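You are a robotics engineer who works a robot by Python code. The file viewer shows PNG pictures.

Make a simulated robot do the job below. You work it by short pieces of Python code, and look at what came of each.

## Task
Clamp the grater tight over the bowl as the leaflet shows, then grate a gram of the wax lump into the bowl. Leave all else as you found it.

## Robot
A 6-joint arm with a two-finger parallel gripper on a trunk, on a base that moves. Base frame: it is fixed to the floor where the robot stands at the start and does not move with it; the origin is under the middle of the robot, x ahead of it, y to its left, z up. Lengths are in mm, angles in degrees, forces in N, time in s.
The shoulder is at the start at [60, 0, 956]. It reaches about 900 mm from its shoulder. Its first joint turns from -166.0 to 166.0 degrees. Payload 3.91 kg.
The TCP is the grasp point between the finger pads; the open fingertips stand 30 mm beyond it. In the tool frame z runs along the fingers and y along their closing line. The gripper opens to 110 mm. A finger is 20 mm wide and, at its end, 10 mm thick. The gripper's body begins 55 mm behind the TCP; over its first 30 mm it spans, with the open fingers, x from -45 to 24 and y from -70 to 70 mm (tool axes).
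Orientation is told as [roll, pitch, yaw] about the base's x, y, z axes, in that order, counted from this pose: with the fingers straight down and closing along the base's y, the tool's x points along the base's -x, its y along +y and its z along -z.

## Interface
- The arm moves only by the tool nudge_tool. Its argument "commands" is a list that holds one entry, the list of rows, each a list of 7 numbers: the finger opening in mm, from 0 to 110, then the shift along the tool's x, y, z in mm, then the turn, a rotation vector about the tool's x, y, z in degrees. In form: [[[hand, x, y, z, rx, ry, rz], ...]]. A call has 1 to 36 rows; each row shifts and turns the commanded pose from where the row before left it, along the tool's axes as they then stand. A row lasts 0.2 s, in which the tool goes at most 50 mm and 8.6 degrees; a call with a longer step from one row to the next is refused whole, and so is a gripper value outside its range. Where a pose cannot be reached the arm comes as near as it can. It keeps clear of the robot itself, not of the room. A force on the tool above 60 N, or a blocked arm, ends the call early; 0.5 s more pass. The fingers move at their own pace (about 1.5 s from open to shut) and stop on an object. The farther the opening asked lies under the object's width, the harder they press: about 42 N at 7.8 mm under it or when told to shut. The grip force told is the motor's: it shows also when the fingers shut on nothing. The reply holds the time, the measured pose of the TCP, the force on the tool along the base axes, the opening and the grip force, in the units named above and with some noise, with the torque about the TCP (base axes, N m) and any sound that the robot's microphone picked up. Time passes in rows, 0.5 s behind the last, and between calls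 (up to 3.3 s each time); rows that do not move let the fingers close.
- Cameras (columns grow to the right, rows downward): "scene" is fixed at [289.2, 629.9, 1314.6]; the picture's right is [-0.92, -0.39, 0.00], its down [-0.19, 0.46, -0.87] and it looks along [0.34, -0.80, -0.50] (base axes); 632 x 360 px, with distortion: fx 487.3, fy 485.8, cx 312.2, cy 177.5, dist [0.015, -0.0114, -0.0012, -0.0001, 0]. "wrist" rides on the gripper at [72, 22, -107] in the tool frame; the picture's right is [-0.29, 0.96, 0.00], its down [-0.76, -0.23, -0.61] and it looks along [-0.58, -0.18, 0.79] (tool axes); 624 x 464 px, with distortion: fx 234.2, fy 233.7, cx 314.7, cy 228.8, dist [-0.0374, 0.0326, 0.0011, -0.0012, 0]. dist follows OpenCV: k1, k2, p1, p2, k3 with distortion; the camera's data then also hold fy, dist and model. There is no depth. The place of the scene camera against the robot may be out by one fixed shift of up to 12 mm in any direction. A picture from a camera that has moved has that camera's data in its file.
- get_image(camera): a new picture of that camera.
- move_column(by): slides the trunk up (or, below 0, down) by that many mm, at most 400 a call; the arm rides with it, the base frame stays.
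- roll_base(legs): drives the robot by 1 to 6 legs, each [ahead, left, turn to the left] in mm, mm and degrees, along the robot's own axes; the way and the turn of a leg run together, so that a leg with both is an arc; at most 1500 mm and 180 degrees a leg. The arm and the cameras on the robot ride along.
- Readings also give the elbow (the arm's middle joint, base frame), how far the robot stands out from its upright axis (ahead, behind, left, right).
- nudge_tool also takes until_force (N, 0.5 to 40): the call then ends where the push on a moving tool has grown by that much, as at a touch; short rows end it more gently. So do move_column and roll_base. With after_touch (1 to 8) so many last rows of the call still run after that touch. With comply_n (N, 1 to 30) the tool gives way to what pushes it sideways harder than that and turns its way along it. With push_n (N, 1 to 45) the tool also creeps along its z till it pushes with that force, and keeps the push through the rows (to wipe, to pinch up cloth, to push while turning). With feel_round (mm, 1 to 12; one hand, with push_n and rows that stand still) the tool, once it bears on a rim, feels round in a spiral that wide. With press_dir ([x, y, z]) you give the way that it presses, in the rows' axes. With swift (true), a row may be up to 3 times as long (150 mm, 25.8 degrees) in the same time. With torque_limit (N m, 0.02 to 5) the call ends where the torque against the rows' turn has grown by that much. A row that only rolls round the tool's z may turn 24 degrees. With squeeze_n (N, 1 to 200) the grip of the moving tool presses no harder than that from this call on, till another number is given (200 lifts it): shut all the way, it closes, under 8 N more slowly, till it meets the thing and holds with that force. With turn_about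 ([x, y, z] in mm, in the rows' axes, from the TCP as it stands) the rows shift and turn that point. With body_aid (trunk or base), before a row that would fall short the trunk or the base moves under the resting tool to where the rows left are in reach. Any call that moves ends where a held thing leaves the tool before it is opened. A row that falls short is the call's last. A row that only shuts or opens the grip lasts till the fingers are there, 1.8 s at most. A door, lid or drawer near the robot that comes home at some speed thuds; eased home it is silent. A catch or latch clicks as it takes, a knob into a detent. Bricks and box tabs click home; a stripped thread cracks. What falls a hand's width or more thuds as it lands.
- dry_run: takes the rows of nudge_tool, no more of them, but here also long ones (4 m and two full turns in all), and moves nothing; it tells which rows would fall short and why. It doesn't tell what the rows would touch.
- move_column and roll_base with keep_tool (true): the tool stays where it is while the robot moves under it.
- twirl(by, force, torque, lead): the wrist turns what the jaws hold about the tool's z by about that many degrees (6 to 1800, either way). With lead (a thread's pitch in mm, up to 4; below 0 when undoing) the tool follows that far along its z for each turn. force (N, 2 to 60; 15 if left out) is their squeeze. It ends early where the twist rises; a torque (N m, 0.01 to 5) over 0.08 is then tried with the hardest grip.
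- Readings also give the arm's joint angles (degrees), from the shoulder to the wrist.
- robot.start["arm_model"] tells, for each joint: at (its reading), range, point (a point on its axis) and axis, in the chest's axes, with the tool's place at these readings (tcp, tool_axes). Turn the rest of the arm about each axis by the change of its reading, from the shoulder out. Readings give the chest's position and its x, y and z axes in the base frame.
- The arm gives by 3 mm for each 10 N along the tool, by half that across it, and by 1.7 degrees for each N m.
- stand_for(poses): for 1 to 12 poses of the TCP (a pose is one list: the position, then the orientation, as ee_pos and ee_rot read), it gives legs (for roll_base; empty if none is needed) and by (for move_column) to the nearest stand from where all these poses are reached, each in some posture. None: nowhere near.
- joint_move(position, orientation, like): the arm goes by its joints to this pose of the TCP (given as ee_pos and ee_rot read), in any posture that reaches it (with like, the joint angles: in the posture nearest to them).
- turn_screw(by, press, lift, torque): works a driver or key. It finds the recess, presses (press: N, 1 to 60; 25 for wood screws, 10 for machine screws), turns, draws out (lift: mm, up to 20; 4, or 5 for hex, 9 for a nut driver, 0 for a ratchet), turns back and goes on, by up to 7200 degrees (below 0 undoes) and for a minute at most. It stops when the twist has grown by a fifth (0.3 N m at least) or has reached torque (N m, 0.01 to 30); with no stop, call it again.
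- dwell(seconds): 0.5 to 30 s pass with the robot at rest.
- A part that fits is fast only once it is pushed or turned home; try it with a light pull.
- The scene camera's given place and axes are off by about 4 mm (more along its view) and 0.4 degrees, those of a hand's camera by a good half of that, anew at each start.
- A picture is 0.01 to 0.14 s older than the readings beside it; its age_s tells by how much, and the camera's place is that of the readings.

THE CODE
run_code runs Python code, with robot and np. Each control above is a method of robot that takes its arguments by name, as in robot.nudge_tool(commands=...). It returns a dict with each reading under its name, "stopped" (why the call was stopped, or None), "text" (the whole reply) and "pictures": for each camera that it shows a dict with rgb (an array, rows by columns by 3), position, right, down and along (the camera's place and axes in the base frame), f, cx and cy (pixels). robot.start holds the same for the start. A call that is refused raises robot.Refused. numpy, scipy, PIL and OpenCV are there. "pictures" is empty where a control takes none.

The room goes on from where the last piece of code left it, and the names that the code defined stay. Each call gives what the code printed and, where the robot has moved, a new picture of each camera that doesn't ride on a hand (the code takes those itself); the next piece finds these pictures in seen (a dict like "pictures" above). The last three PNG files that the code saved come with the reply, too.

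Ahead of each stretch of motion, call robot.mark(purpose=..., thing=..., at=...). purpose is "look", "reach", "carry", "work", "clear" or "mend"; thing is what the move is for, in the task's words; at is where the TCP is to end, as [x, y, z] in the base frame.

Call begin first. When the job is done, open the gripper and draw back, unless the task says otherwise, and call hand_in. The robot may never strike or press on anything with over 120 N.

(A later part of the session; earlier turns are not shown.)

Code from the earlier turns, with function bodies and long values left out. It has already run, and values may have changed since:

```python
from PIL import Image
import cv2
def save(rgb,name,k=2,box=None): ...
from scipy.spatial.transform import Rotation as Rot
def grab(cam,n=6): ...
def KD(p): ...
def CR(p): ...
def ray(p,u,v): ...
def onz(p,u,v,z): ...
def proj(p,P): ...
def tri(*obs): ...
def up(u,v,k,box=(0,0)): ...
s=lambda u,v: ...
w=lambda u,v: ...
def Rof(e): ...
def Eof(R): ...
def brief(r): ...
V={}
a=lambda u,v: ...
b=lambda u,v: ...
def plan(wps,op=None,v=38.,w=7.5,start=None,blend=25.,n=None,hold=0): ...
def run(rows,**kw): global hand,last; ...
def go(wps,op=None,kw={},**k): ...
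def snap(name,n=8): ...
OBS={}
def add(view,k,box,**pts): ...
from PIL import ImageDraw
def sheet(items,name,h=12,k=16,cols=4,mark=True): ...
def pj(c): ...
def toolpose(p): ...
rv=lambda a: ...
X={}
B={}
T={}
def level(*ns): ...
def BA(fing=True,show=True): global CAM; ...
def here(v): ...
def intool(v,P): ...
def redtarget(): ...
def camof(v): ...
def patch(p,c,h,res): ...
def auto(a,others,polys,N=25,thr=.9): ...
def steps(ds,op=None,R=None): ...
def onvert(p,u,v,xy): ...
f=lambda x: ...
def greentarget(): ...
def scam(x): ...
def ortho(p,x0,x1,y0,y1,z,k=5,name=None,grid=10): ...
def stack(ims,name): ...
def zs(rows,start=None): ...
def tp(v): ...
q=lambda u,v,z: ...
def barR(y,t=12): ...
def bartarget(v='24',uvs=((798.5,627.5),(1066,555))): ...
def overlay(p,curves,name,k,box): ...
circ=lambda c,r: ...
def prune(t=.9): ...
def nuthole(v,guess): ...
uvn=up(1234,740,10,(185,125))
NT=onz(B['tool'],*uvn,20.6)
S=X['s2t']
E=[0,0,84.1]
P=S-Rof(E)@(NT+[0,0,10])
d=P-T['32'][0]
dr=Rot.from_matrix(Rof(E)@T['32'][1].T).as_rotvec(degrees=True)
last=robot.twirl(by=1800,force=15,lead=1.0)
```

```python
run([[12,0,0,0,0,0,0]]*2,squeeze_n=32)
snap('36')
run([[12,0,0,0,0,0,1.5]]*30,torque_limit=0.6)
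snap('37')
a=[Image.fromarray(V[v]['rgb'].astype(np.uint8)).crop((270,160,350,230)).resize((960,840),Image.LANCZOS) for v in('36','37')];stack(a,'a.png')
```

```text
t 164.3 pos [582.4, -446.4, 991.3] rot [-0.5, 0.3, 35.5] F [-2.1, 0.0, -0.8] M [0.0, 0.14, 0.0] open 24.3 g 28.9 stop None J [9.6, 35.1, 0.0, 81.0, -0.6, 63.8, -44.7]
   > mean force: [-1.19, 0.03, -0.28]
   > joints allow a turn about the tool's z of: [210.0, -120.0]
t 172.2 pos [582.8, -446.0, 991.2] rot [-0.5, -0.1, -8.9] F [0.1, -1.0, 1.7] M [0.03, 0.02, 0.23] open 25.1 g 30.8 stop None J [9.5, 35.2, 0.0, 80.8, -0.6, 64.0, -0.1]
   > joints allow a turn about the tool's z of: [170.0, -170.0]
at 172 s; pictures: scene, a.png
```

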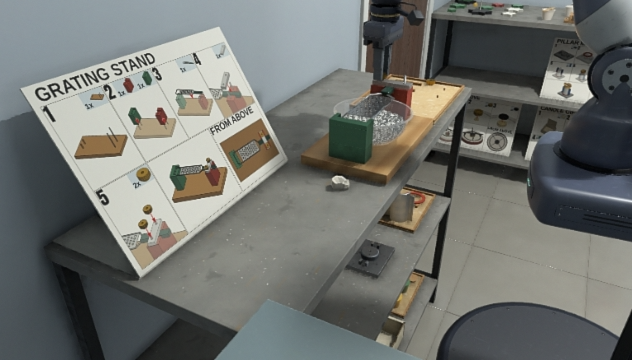

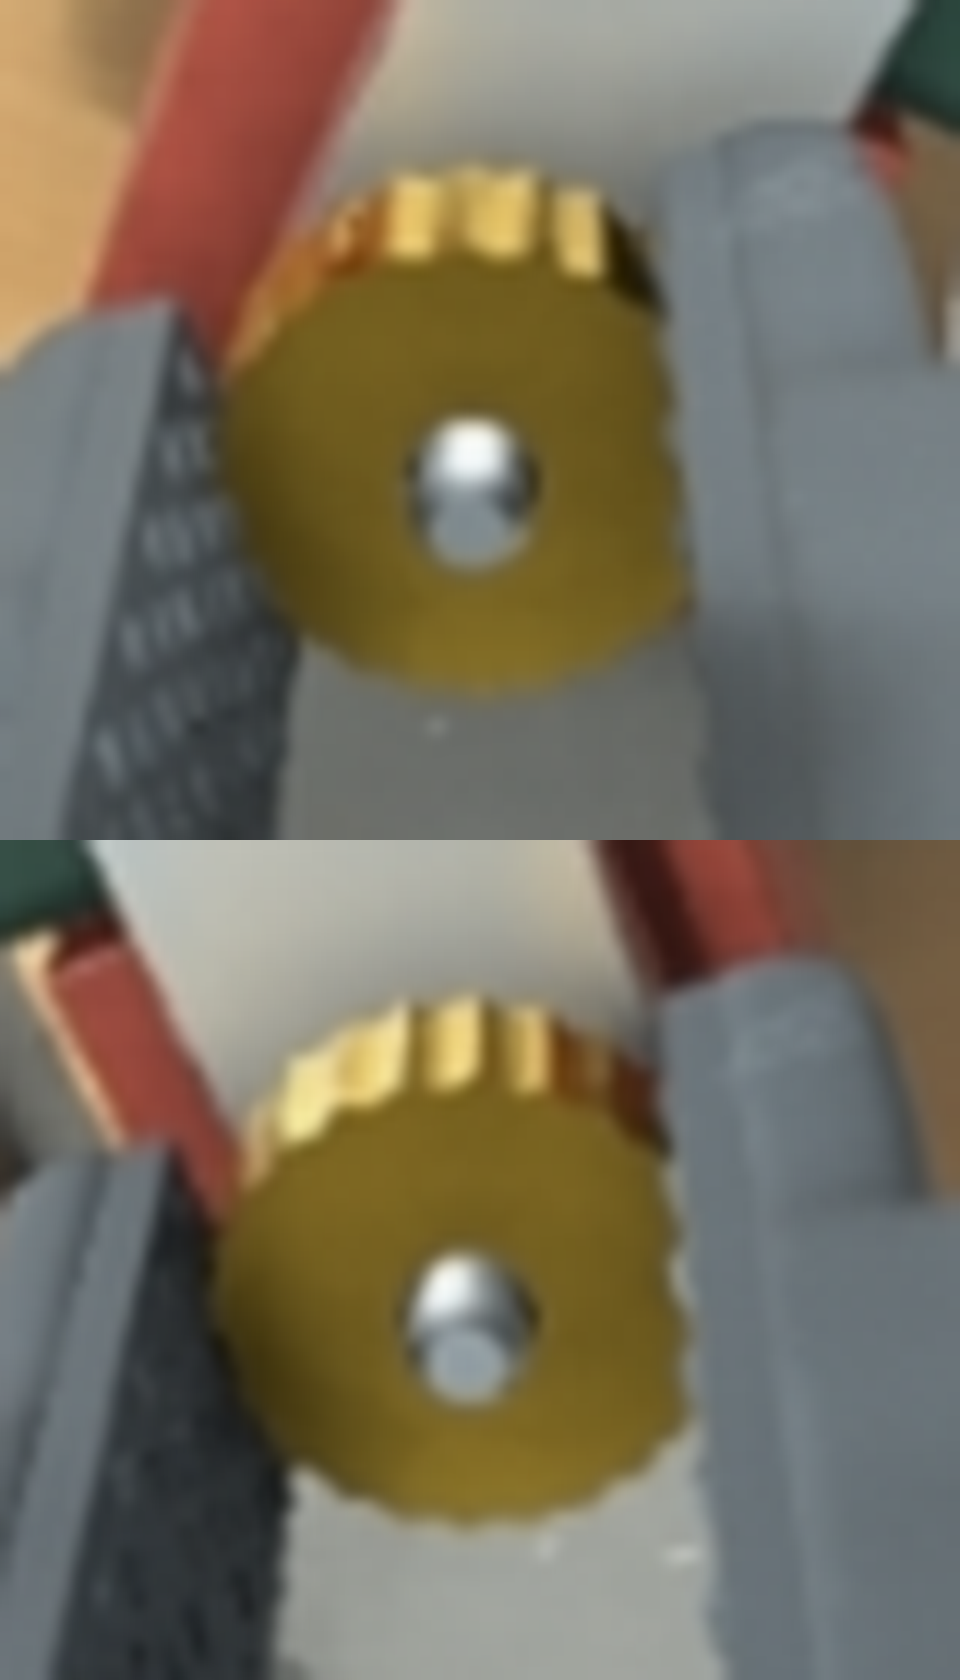

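```python
run([[0,0,0,0,0,0,0]]+[[0,0,0,0,0,0,1.5]]*4,torque_limit=0.6,squeeze_n=200)
snap('38')
run([[0,0,0,0,0,0,1.5]]*4,torque_limit=0.4)
snap('39')
def unwrap(v,c=None,zt=21.):
    p=dict(B['tool'],rgb=V[v]['rgb']);an=np.radians(np.arange(-60,300,.25));rr=np.arange(10,16,.04)
    G=np.stack(np.broadcast_arrays(c[0]+rr[:,None]*np.cos(an),c[1]+rr[:,None]*np.sin(an),zt),-1)
    uv=proj(p,G.reshape(-1,3)).reshape(*G.shape[:2],2).astype(np.float32)
    im=Image.fromarray(np.clip(cv2.remap(p['rgb'].astype(np.float32),uv[...,0],uv[...,1],cv2.INTER_CUBIC),0,255).astype(np.uint8));d=ImageDraw.Draw(im)
    for a in range(0,1440,60): d.line([a,0,a,12],fill=(0,255,255))
    return im
stack([unwrap(v,[0.6,-0.5]) for v in('36','37','38','39')],'b.png')
a=[Image.fromarray(V[v]['rgb'].astype(np.uint8)).crop((280,168,335,222)).resize((660,648),Image.LANCZOS) for v in('37','38','39')];stack(a,'a.png')
```

```text
t 173.7 pos [581.7, -445.7, 991.6] rot [-0.4, -0.3, -15.2] F [-2.0, -0.3, -0.2] M [0.09, 0.01, 0.19] open 24.6 g 41.4 stop None J [9.5, 35.0, 0.0, 81.1, -0.5, 63.6, 6.1]
   > joints allow a turn about the tool's z of: [160.0, -180.0]
t 174.8 pos [582.0, -445.9, 991.6] rot [-0.3, -0.6, -21.0] F [0.8, 0.4, 0.1] M [-0.01, 0.01, 0.1] open 24.2 g 40.7 stop None J [9.6, 34.9, 0.0, 81.2, -0.4, 63.4, 11.8]
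   > joints allow a turn about the tool's z of: [160.0, -180.0]
at 175 s; pictures: scene, b.png, a.png
```

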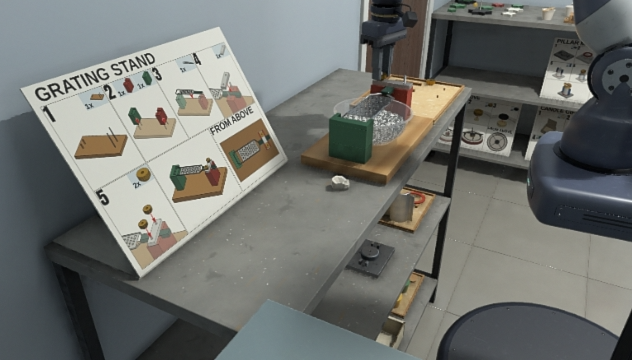

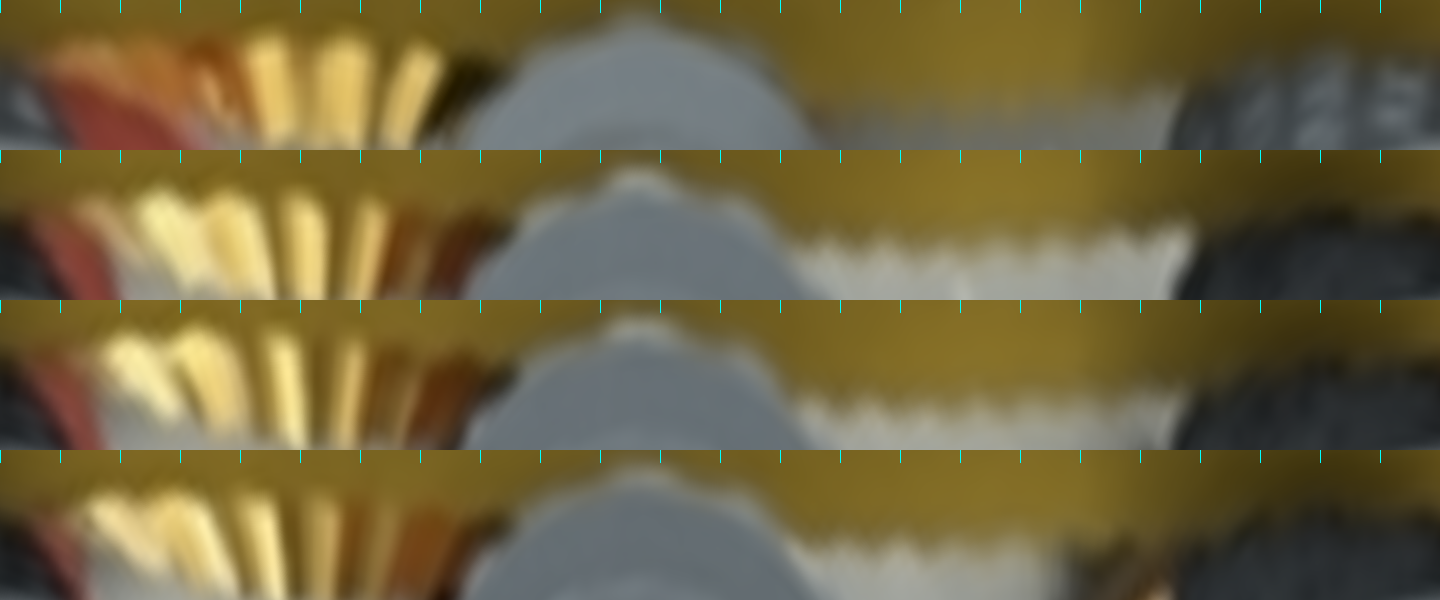

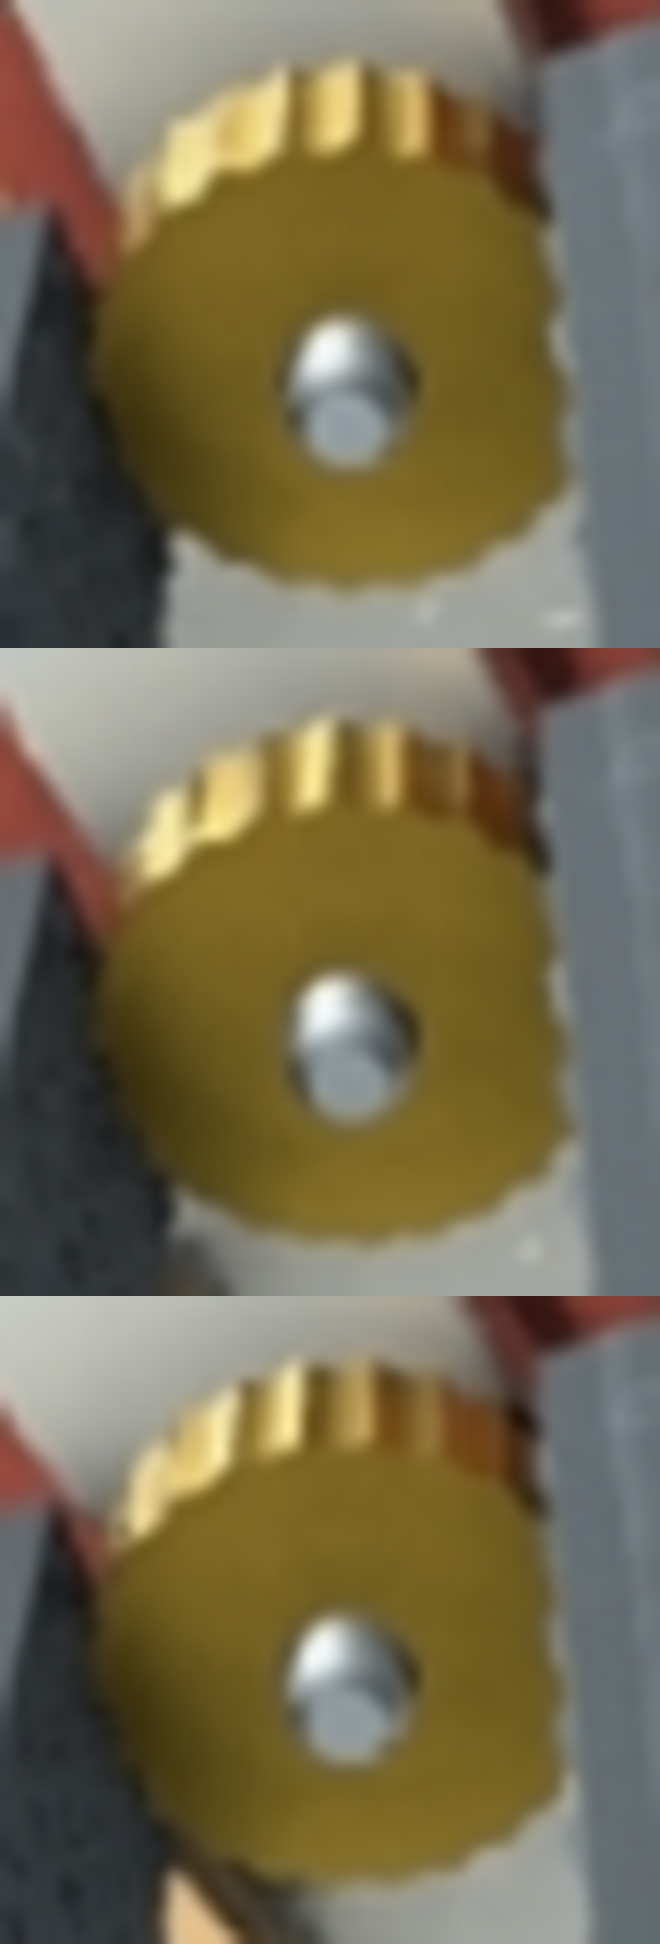

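```python
last=robot.twirl(by=90,force=40,torque=0.55,lead=1.0);brief(last);hand=last['opening']
snap('40');print(tp('40'));save(V['40']['rgb'],'a.png',6,(180,100,440,270))
```

```text
t 180.1 pos [582.1, -445.2, 991.6] rot [0.4, -0.6, -111.6] F [0.1, 0.2, -0.6] M [-0.01, -0.02, 0.02] open 38.5 g 0.1 stop None J [9.4, 35.0, 0.0, 81.0, -0.8, 63.6, 102.8]
   > mean force: [0.16, 0.09, -0.6]
   > fingers rolled: 90.0
   > strokes: 2
(array([ 582.2 , -445.17,  990.94]), array([   0.46,   -0.64, -111.62]))
at 180 s; pictures: scene, a.png
```

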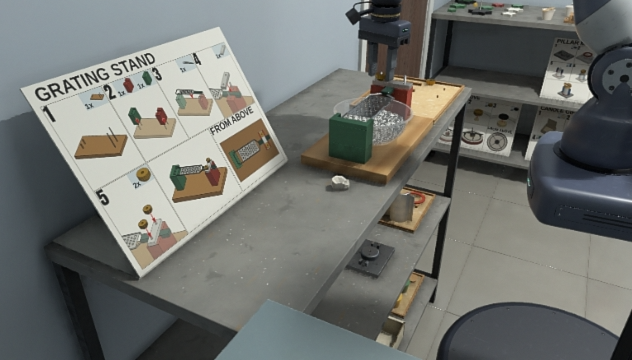

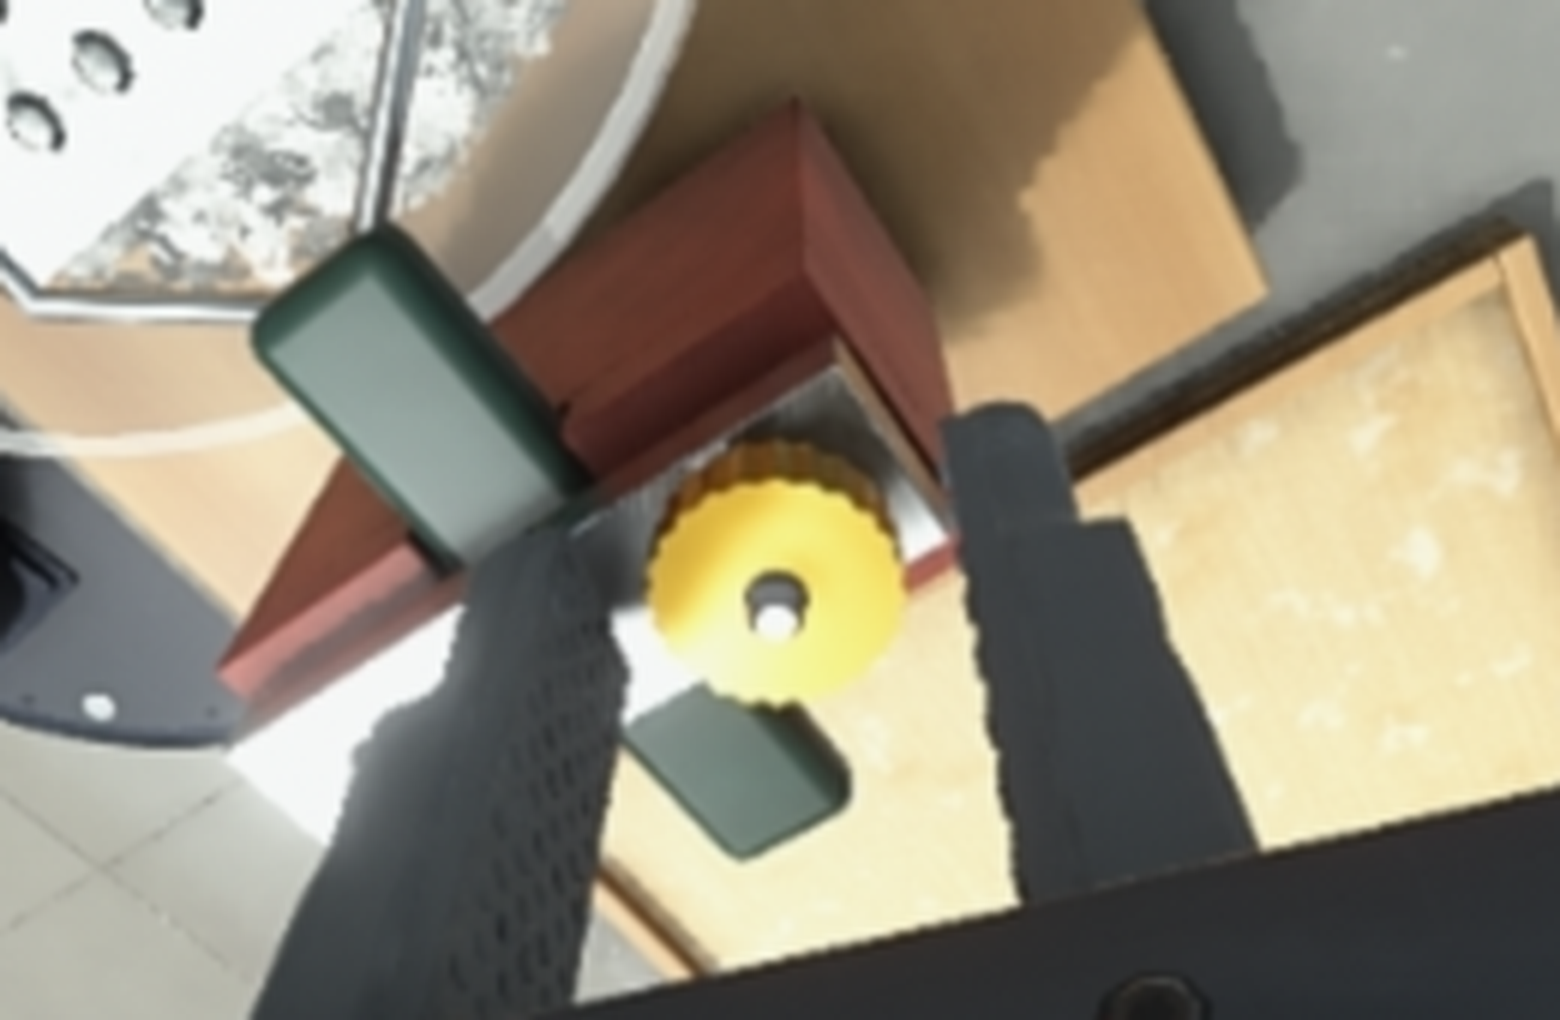

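```python
stack([unwrap(v,[0.6,-0.5]) for v in('38','39','40')],'b.png')
N=X['n1']
rows=plan([([582,-445,1022],None),([N[0]+8,N[1]+60,1000],[0,0,-95]),([N[0],N[1],950],None),([N[0],N[1],908],None)],op=38,blend=14,start=tp('40'),v=36)
d=robot.dry_run(commands=[rows])['text'];print(d,len(rows));print(zs(rows)[:4])
if 'every row' in d:
    robot.mark(purpose='reach',thing='second clamp nut',at=[float(N[0]),float(N[1]),878])
    run(rows);snap('41');print(tp('41'));save(V['41']['rgb'],'w.png',3,(0,0,624,340));save(grab('scene',12)['rgb'],'s.png',20,(360,50,425,105))
```

```text
every row is in reach 15
[[ 582.03 -445.15 1002.89]
 [ 580.98 -450.25 1019.77]
 [ 575.29 -481.   1019.83]
 [ 569.17 -514.2  1017.22]]
t 184.0 pos [524.0, -788.1, 908.3] rot [-0.3, 0.0, -95.0] F [-0.8, 0.0, -0.2] M [-0.03, 0.01, 0.0] open 38.5 g 0.1 stop None J [46.0, 57.9, 0.0, 55.5, -0.1, 66.8, 49.4]
   > joints allow a turn about the tool's z of: [120.0, -220.0]
(array([ 523.71, -788.13,  908.  ]), array([ -0.25,  -0.01, -95.05]))
at 184 s; pictures: scene, b.png, w.png, s.png
```

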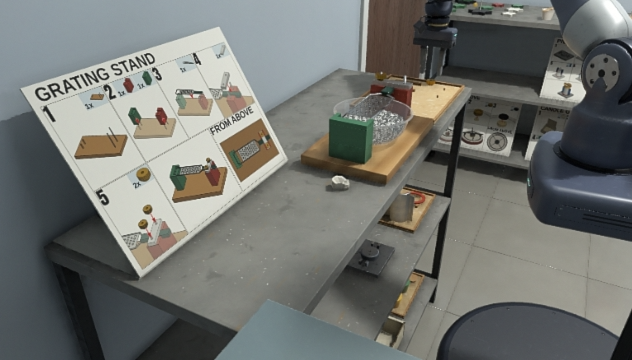

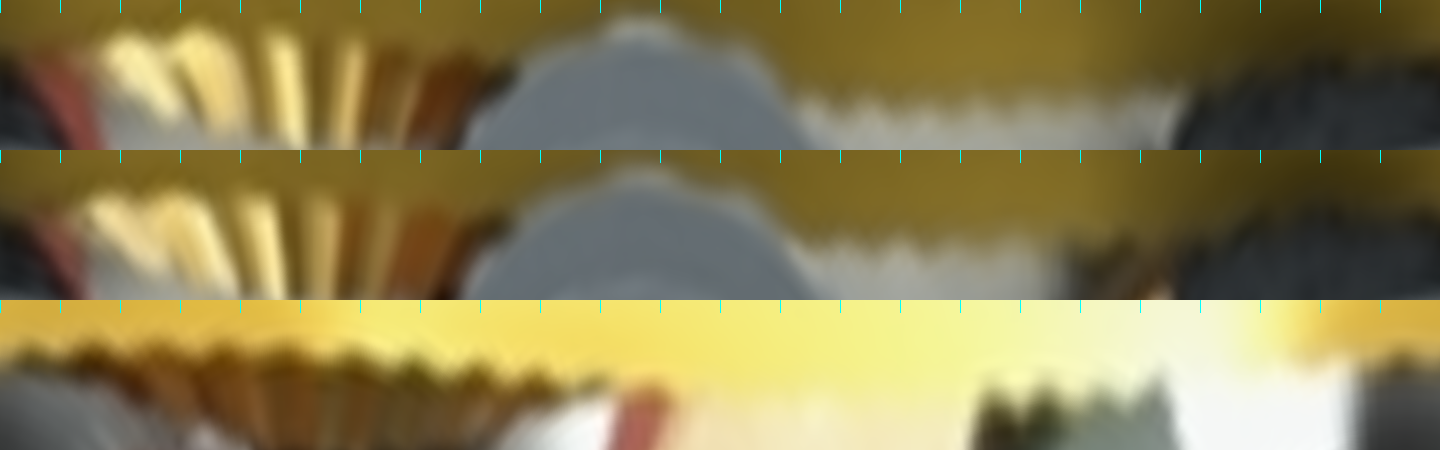

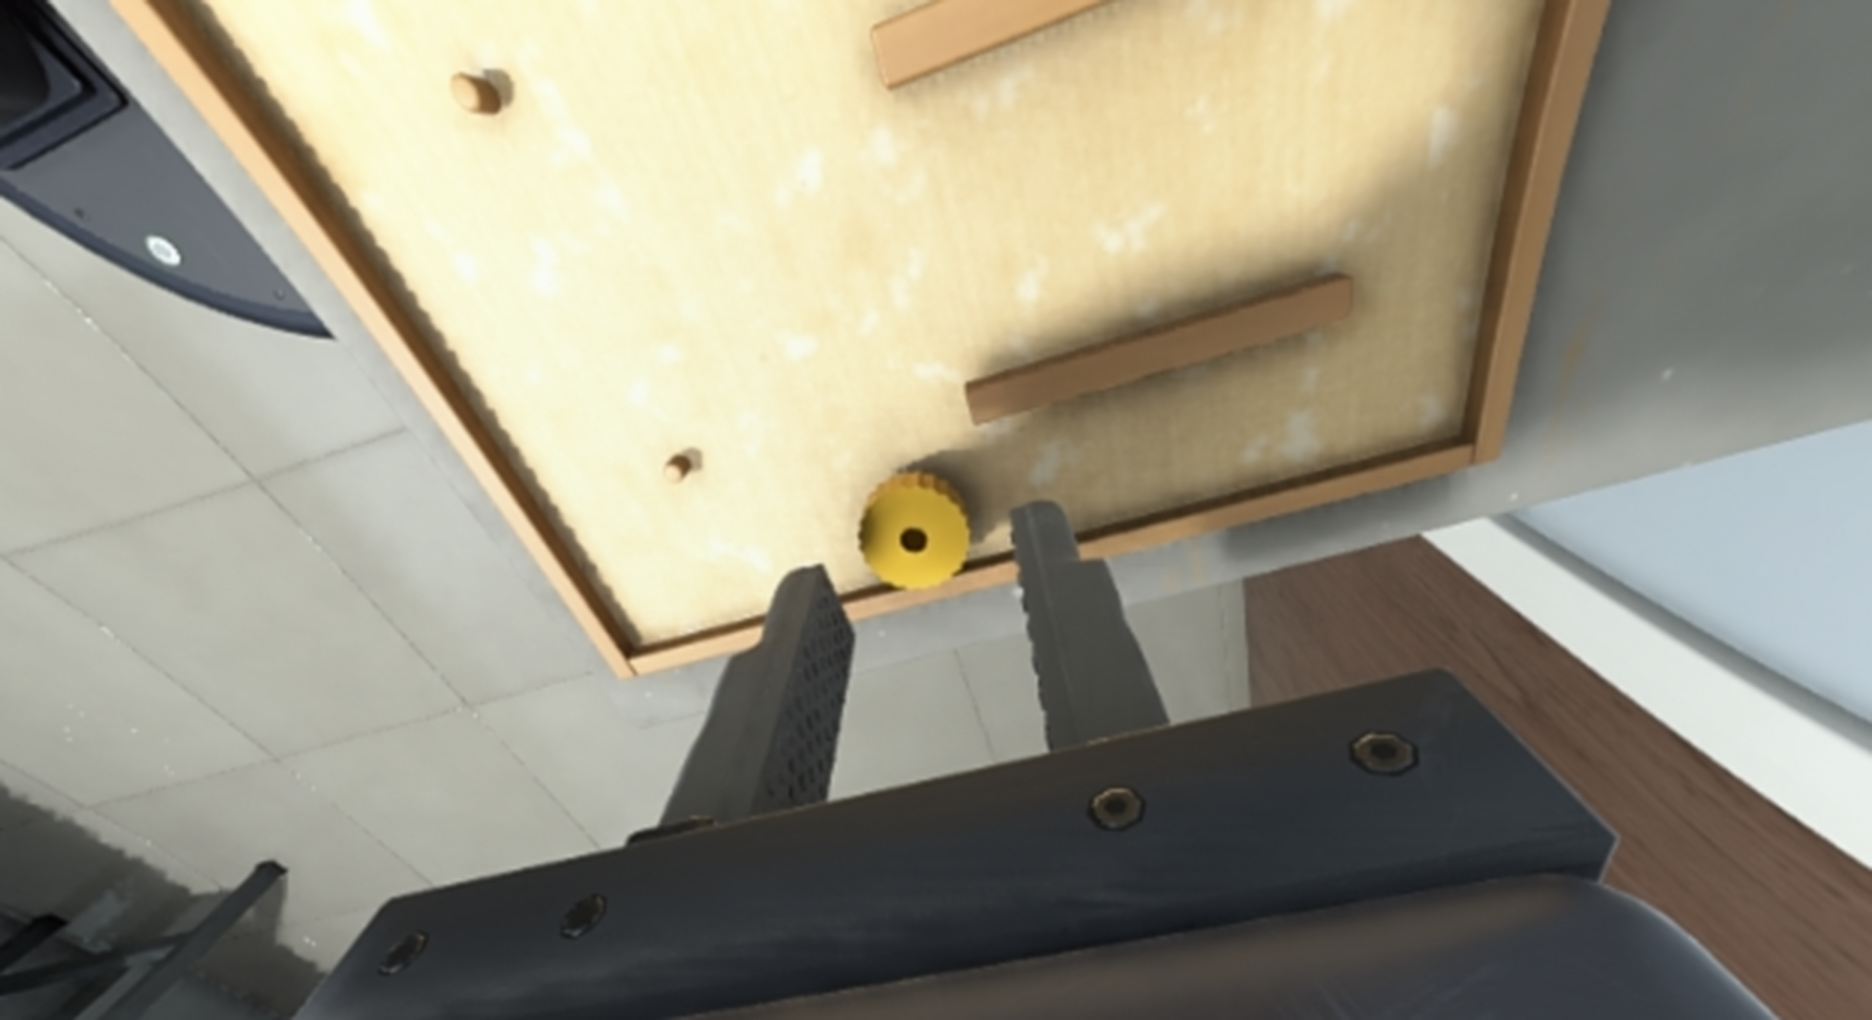

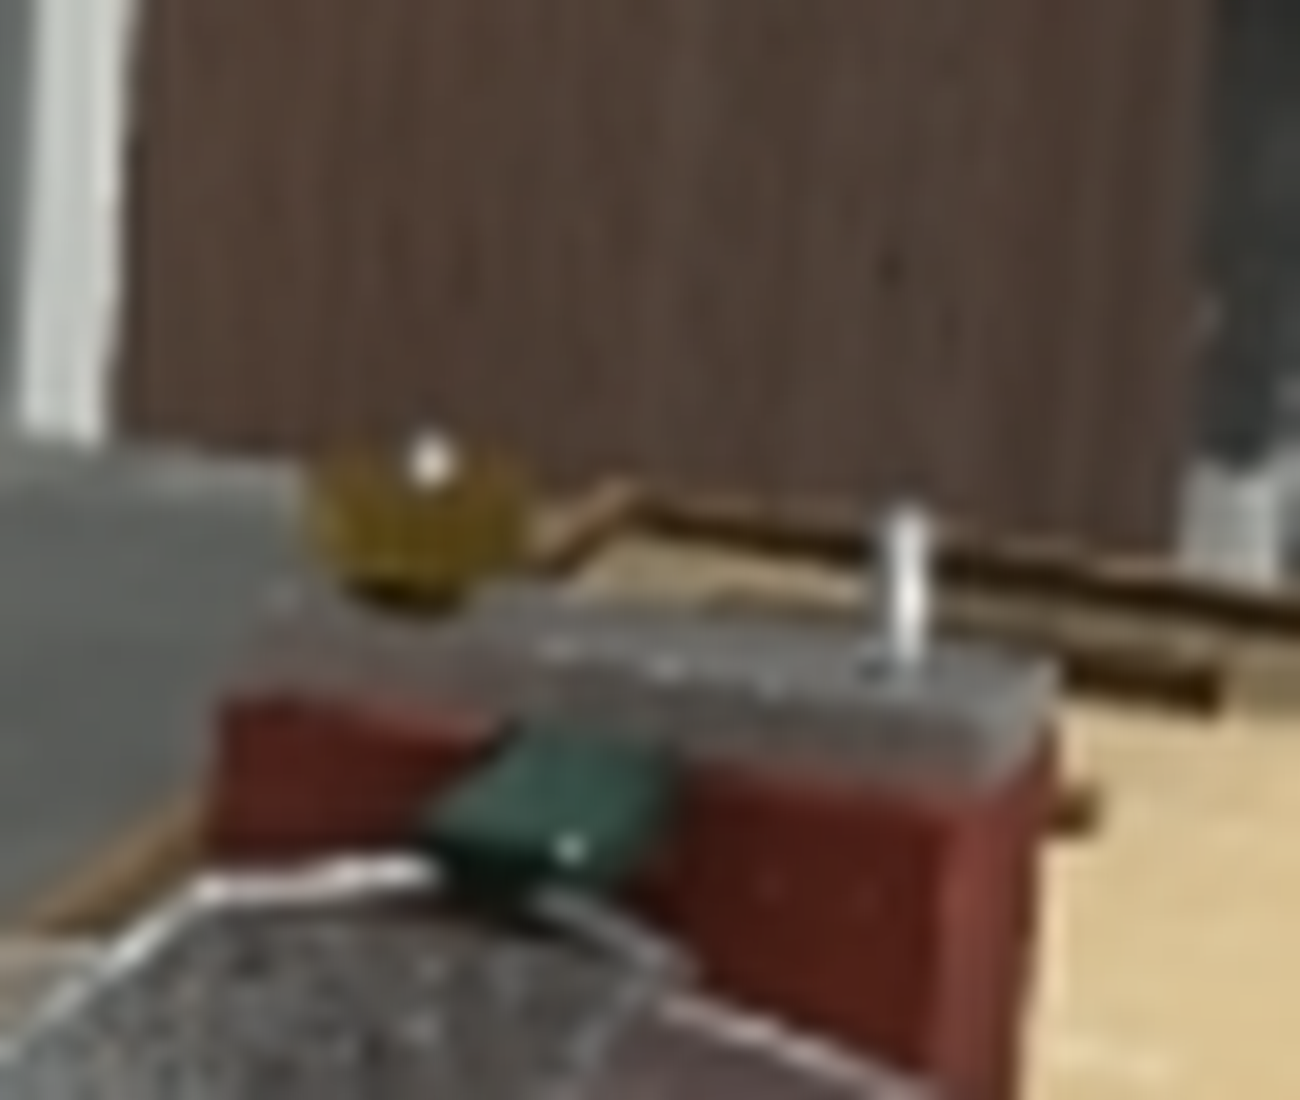

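```python
add('41',3,(0,0),n1=(913.5,540),tc2=(624,679),pg1=(464,90),pg2=(672,470),st1=(888,91),st3=(1352,314),tc4=(1498,459))
BA(show=False);N=X['n1'];print(N,here('41'))
N=onz(B['41'],*OBS['n1']['41'],N[2])
r=go([([N[0],N[1],896],[0,0,-95]),([N[0],N[1],N[2]+18.3],None)],start=here('41'),v=5,blend=3,op=38,kw=dict(until_force=4))
snap('42');print(tp('42'))
c=camof('42');uv=nuthole('42',proj(c,N)[0]);Pn=onz(c,*uv,N[2]);Pt,Rt=toolpose(V['42']);o=Rt.T@(Pn-Pt);print(uv,Pn,o)
if abs(o[0])<1.0 and abs(o[1])<2.5 and o[2]<21:
    run([[12,0,0,0,0,0,0]]*2);snap('43');save(V['43']['rgb'],'b.png',12,(255,150,365,240));print(tp('43'))
else: overlay(c,[circ(Pn-[0,0,h],13) for h in(0,10)]+[circ(Pn,3)],'b.png',12,(255,150,365,240))
```

```text
cam [-3.31  2.24  3.31 -0.17 -0.14 -0.01  9.86 28.41  0.64] sd [0.25 0.17 1.09 0.03 0.05 0.06 0.17 1.   0.23] rms 0.22
big [('bc2', '0', [-0.9, -0.0]), ('g1', '1', [-0.9, 0.3]), ('bh2', '1', [1.0, 0.6]), ('tc1', '10', [-1.1, 0.1]), ('tc2', '10', [-0.1, -1.4]), ('bcn', '5', [1.1, -0.3]), ('bcn', '11', [-0.0, -1.0]), ('st1', '5', [-0.3, -1.2]), ('st1', '10', [0.2, -1.0])]
[ 521.38 -787.68  859.44] (array([ 525.07, -788.42,  907.95]), array([ -0.2 ,  -0.03, -95.09]))
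t 186.1 pos [520.1, -787.9, 878.8] rot [0.2, 0.3, -94.7] F [-0.1, -0.3, 0.4] M [0.01, 0.04, 0.0] open 38.5 g 0.0 stop None J [46.4, 59.6, 0.0, 57.9, 0.4, 62.5, 48.2]
   > joints allow a turn about the tool's z of: [120.0, -220.0]
(array([ 519.61, -787.97,  878.01]), array([  0.21,   0.27, -94.63]))
(np.float64(311.88073644732356), np.float64(200.38874872144567)) [ 521.43 -788.41  859.44] [-0.38  1.78 18.58]
t 187.1 pos [520.5, -787.5, 879.2] rot [0.2, 0.4, -94.6] F [0.3, -0.6, -0.3] M [-0.01, 0.0, 0.0] open 24.4 g 42.5 stop None J [46.3, 59.6, 0.0, 57.8, 0.4, 62.6, 48.3]
   > mean force: [0.1, -0.02, -0.23]
   > joints allow a turn about the tool's z of: [120.0, -220.0]
(array([ 520.03, -787.54,  878.4 ]), array([  0.19,   0.33, -94.58]))
at 187 s; pictures: scene, b.png
```

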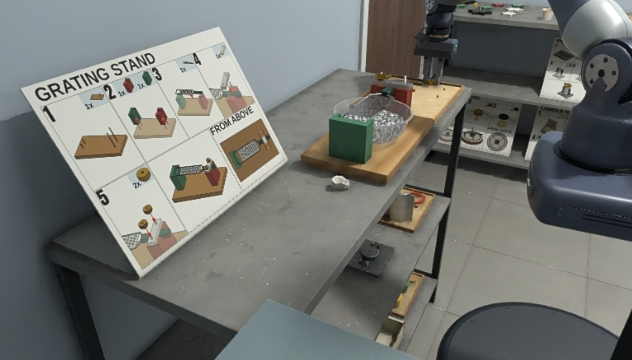

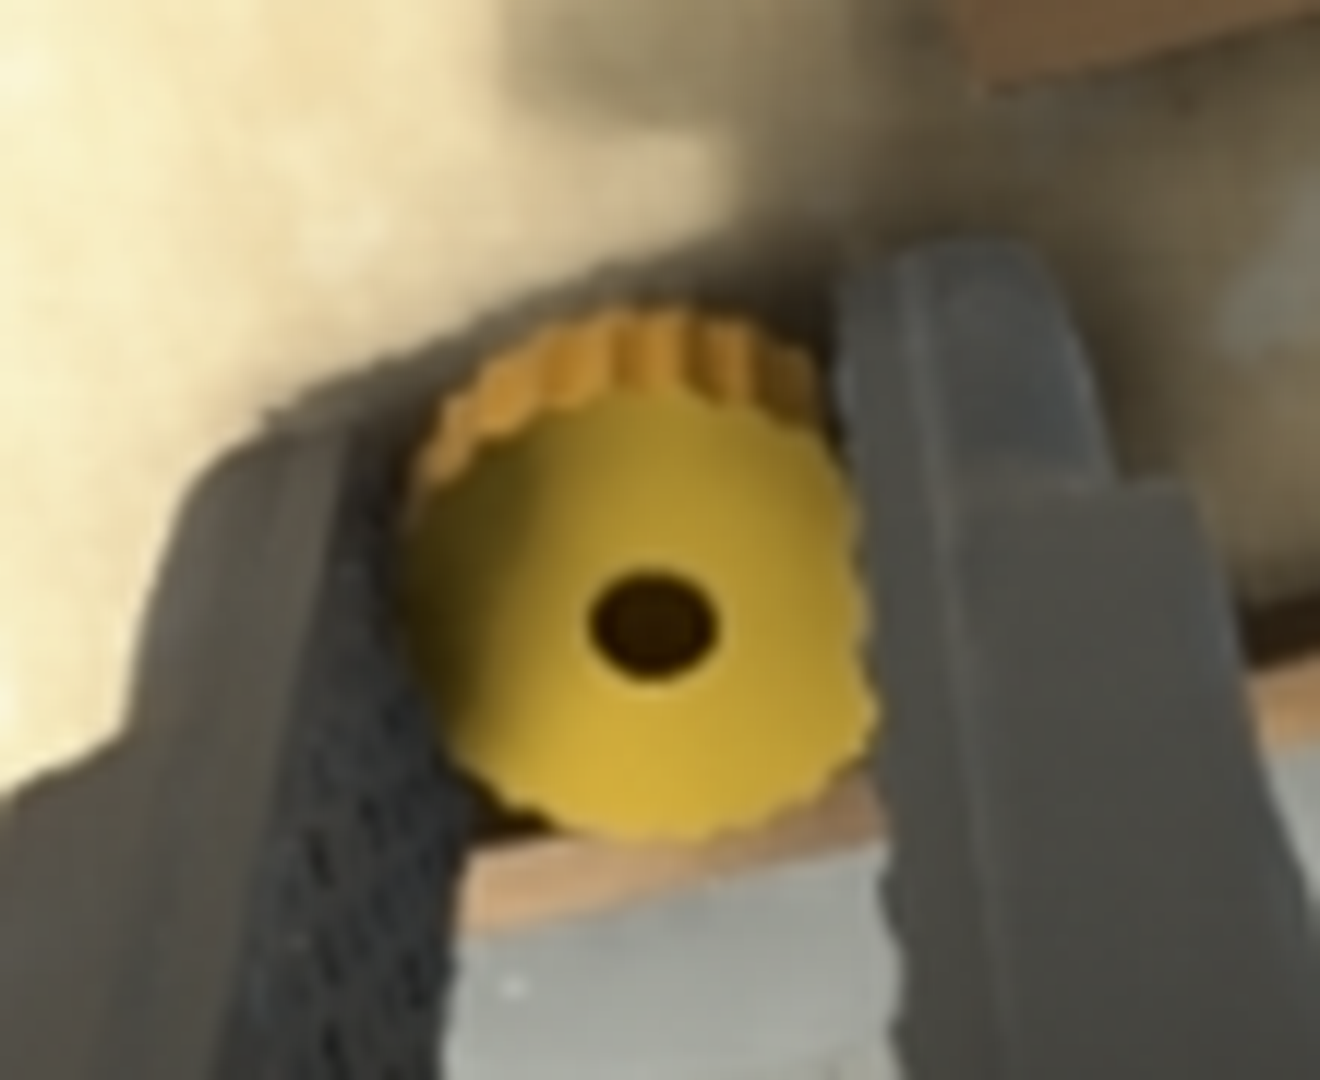

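```python
uvn=up(654,626,12,(255,150));NT=onz(B['tool'],*uvn,18.7);print(NT)
S=X['s1t'];E=[0,0,-95];P=S-Rof(E)@(NT+[0,0,14.5]);print(P)
robot.mark(purpose='carry',thing='second clamp nut onto the near stud',at=[float(S[0]),float(S[1]),992.5])
P0=tp('43')[0]
go([(P0+[0,0,40],None),([P[0],P[1]-130,1028],E),(P+[0,-8,18],None),(P+[0,0,9],None)],start=tp('43'),v=34,blend=14)
snap('44');print(tp('44'));save(V['44']['rgb'],'w.png',3,(0,0,624,340));save(V['44']['rgb'],'a.png',10,(255,115,430,250))
```

```text
[-0.83 -0.16 18.7 ]
[ 524.58 -439.74 1007.49]
t 191.3 pos [525.2, -439.0, 1016.0] rot [0.2, -0.1, -95.1] F [0.1, -0.4, -0.5] M [0.0, 0.02, -0.04] open 24.4 g 41.8 stop None J [10.2, 25.3, 0.0, 91.1, 0.0, 63.5, 85.1]
   > joints allow a turn about the tool's z of: [80.0, -250.0]
(array([ 524.91, -439.19, 1015.64]), array([  0.18,  -0.07, -95.09]))
at 191 s; pictures: scene, w.png, a.png
```

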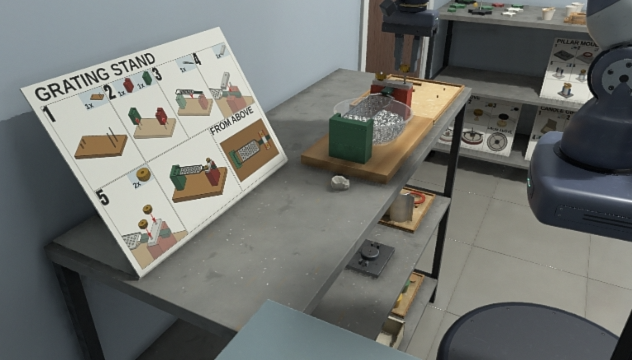

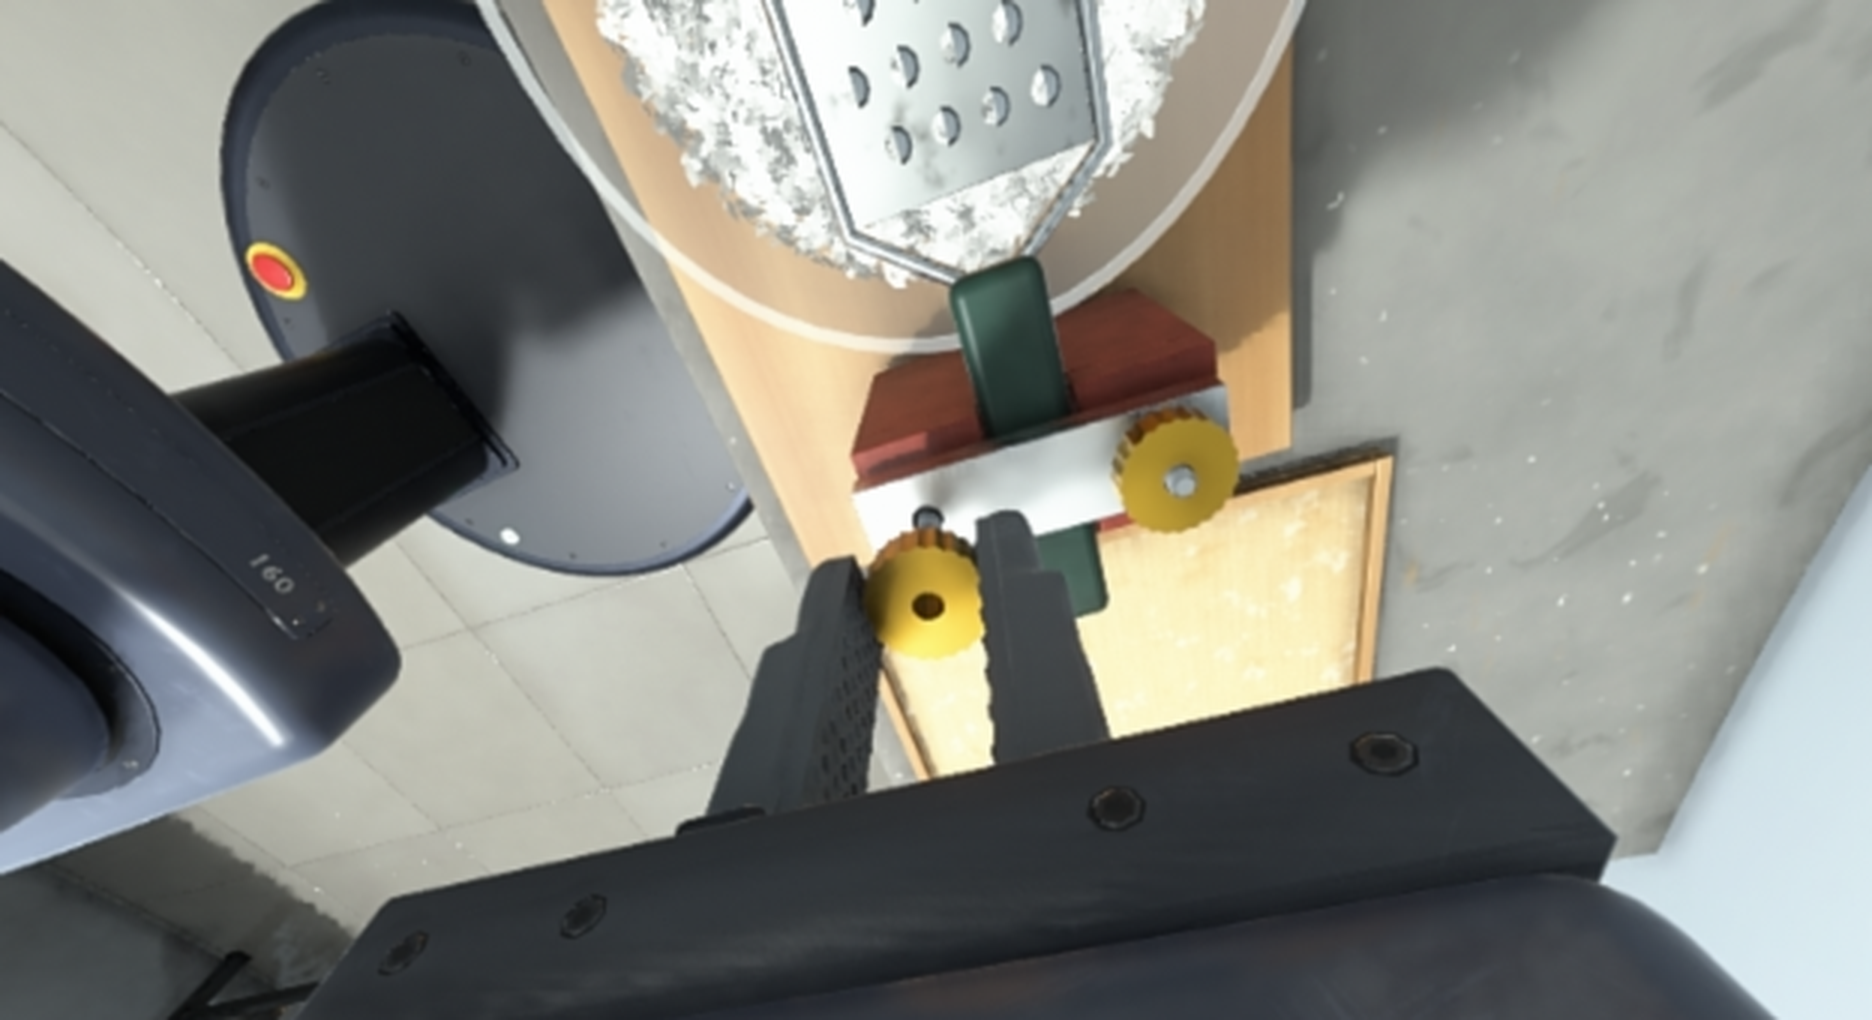

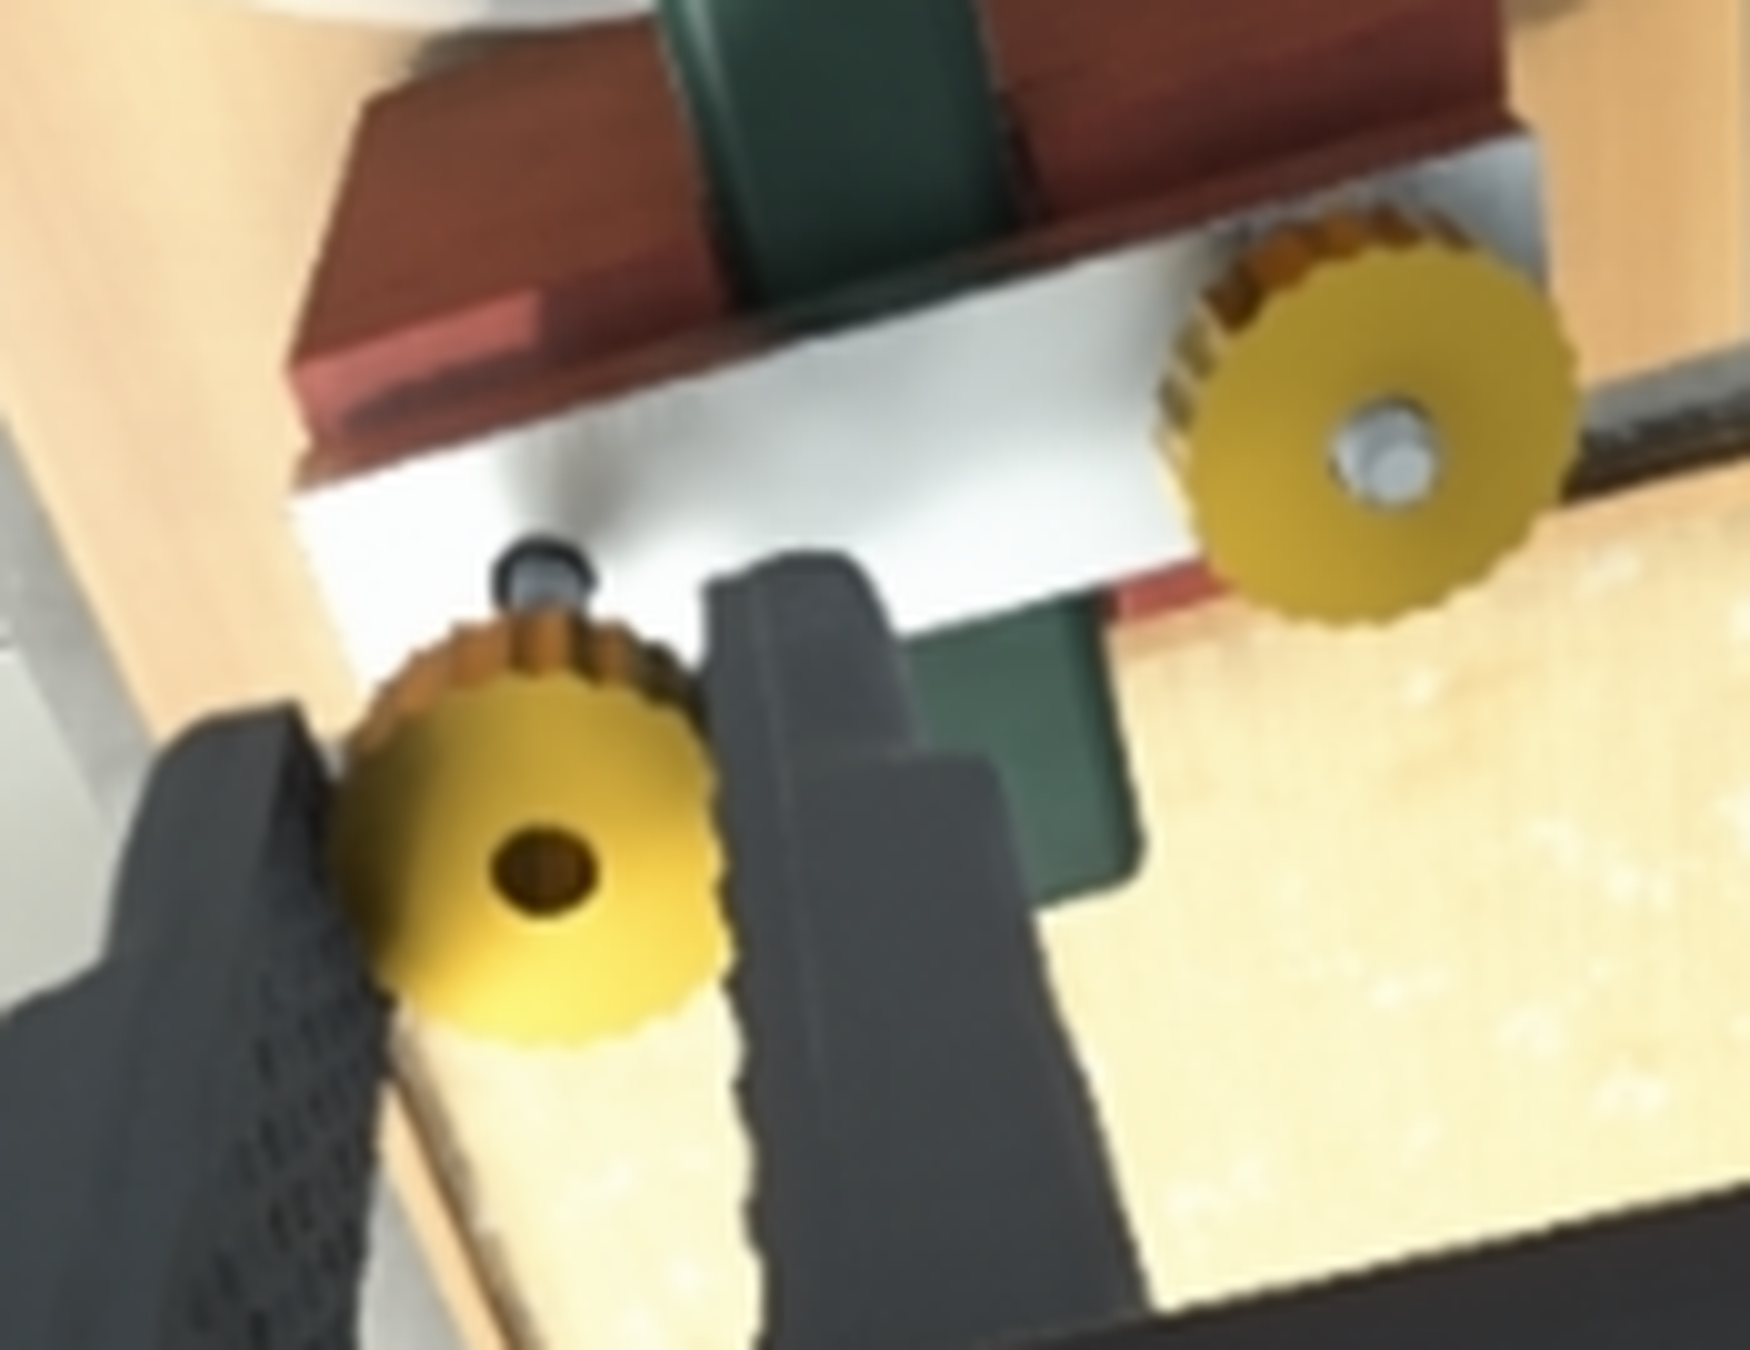

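```python
add('44',10,(255,115),s2t=(1399,471));add('44',3,(0,0),bc3=(1291,446),tc3=(1393,455),R1=(851,456))
auto('31',['44'],[([(1130,10),(1850,10),(1600,750),(1280,650),(1270,430),(1170,400)],840)],N=14,thr=.92)
BA(show=False);prune();print(here('44'),X['s1t'],X['s2t'],onz(B['44'],*OBS['s2t']['44'],X['s2t'][2]),onz(B['44'],*up(546,588,10,(255,115)),955.8))
NT=onz(B['tool'],*up(545,871,10,(255,115)),18.7);S=X['s1t'];E=[0,0,-95.05];P=S-Rof(E)@(NT+[0,0,14.5]);print(NT,P)
d=P-T['44'][0];dr=Rot.from_matrix(Rof(E)@T['44'][1].T).as_rotvec(degrees=True);print(d,dr)
if np.linalg.norm(d[:2])<2.5:
    run(steps([[d[0],d[1],-2,*dr],[0,0,-2.5]]+[[0,0,-1.2]]*6+[[0,0,-2.5]]*3+[[0,0,-1]]*8,R=T['44'][1]),until_force=4)
    snap('45');print(tp('45'));save(V['45']['rgb'],'a.png',10,(255,115,430,250));save(grab('scene')['rgb'],'s.png',20,(360,50,425,105))
```

```text
matches 11
cam [-3.34  2.27  3.29 -0.16 -0.13 -0.01  9.85 28.39  0.63] sd [0.25 0.17 1.09 0.03 0.05 0.06 0.17 1.01 0.22] rms 2.25
big [('bc2', '0', [-0.9, -0.0]), ('g1', '1', [-0.9, 0.3]), ('bh2', '1', [1.0, 0.6]), ('tc1', '10', [-1.1, 0.1]), ('tc2', '10', [-0.1, -1.4]), ('bcn', '5', [1.1, -0.3]), ('bcn', '11', [-0.0, -1.0]), ('st1', '5', [-0.3, -1.2]), ('st1', '10', [0.2, -1.0]), ('_31_0_7', '31', [-8.1, -0.1]), ('_31_0_7', '32', [-69.5, 0.7])]
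(array([ 525.35, -439.11, 1015.73]), array([  0.16,  -0.1 , -95.14])) [ 524.33 -440.54  974.35] [ 582.58 -445.43  974.31] [ 582.39 -445.42  974.31] [ 524.71 -439.86  955.8 ]
[-0.81 -0.14 18.7 ] [ 524.54 -439.75 1007.55]
[-0.81 -0.64 -8.18] [0.11 0.15 0.09]
t 194.5 pos [524.1, -439.3, 993.2] rot [-0.4, -0.3, -95.1] F [-1.3, -1.8, -1.3] M [0.01, 0.06, -0.02] open 24.7 g 41.5 stop stopped in row 14: the force on the tool changed by as much as was asked; the commanded pose now lies on the row's line, as far along as the tool got J [10.1, 27.5, 0.0, 92.4, -0.4, 60.3, 85.5]
   > joints allow a turn about the tool's z of: [80.0, -250.0]
   > stopped in row 14: the force on the tool changed by as much as was asked; the commanded pose now lies on the row's line, as far along as the tool got
(array([ 524.19, -439.08,  992.65]), array([ -0.39,  -0.33, -95.13]))
at 195 s; pictures: scene, a.png, s.png
```

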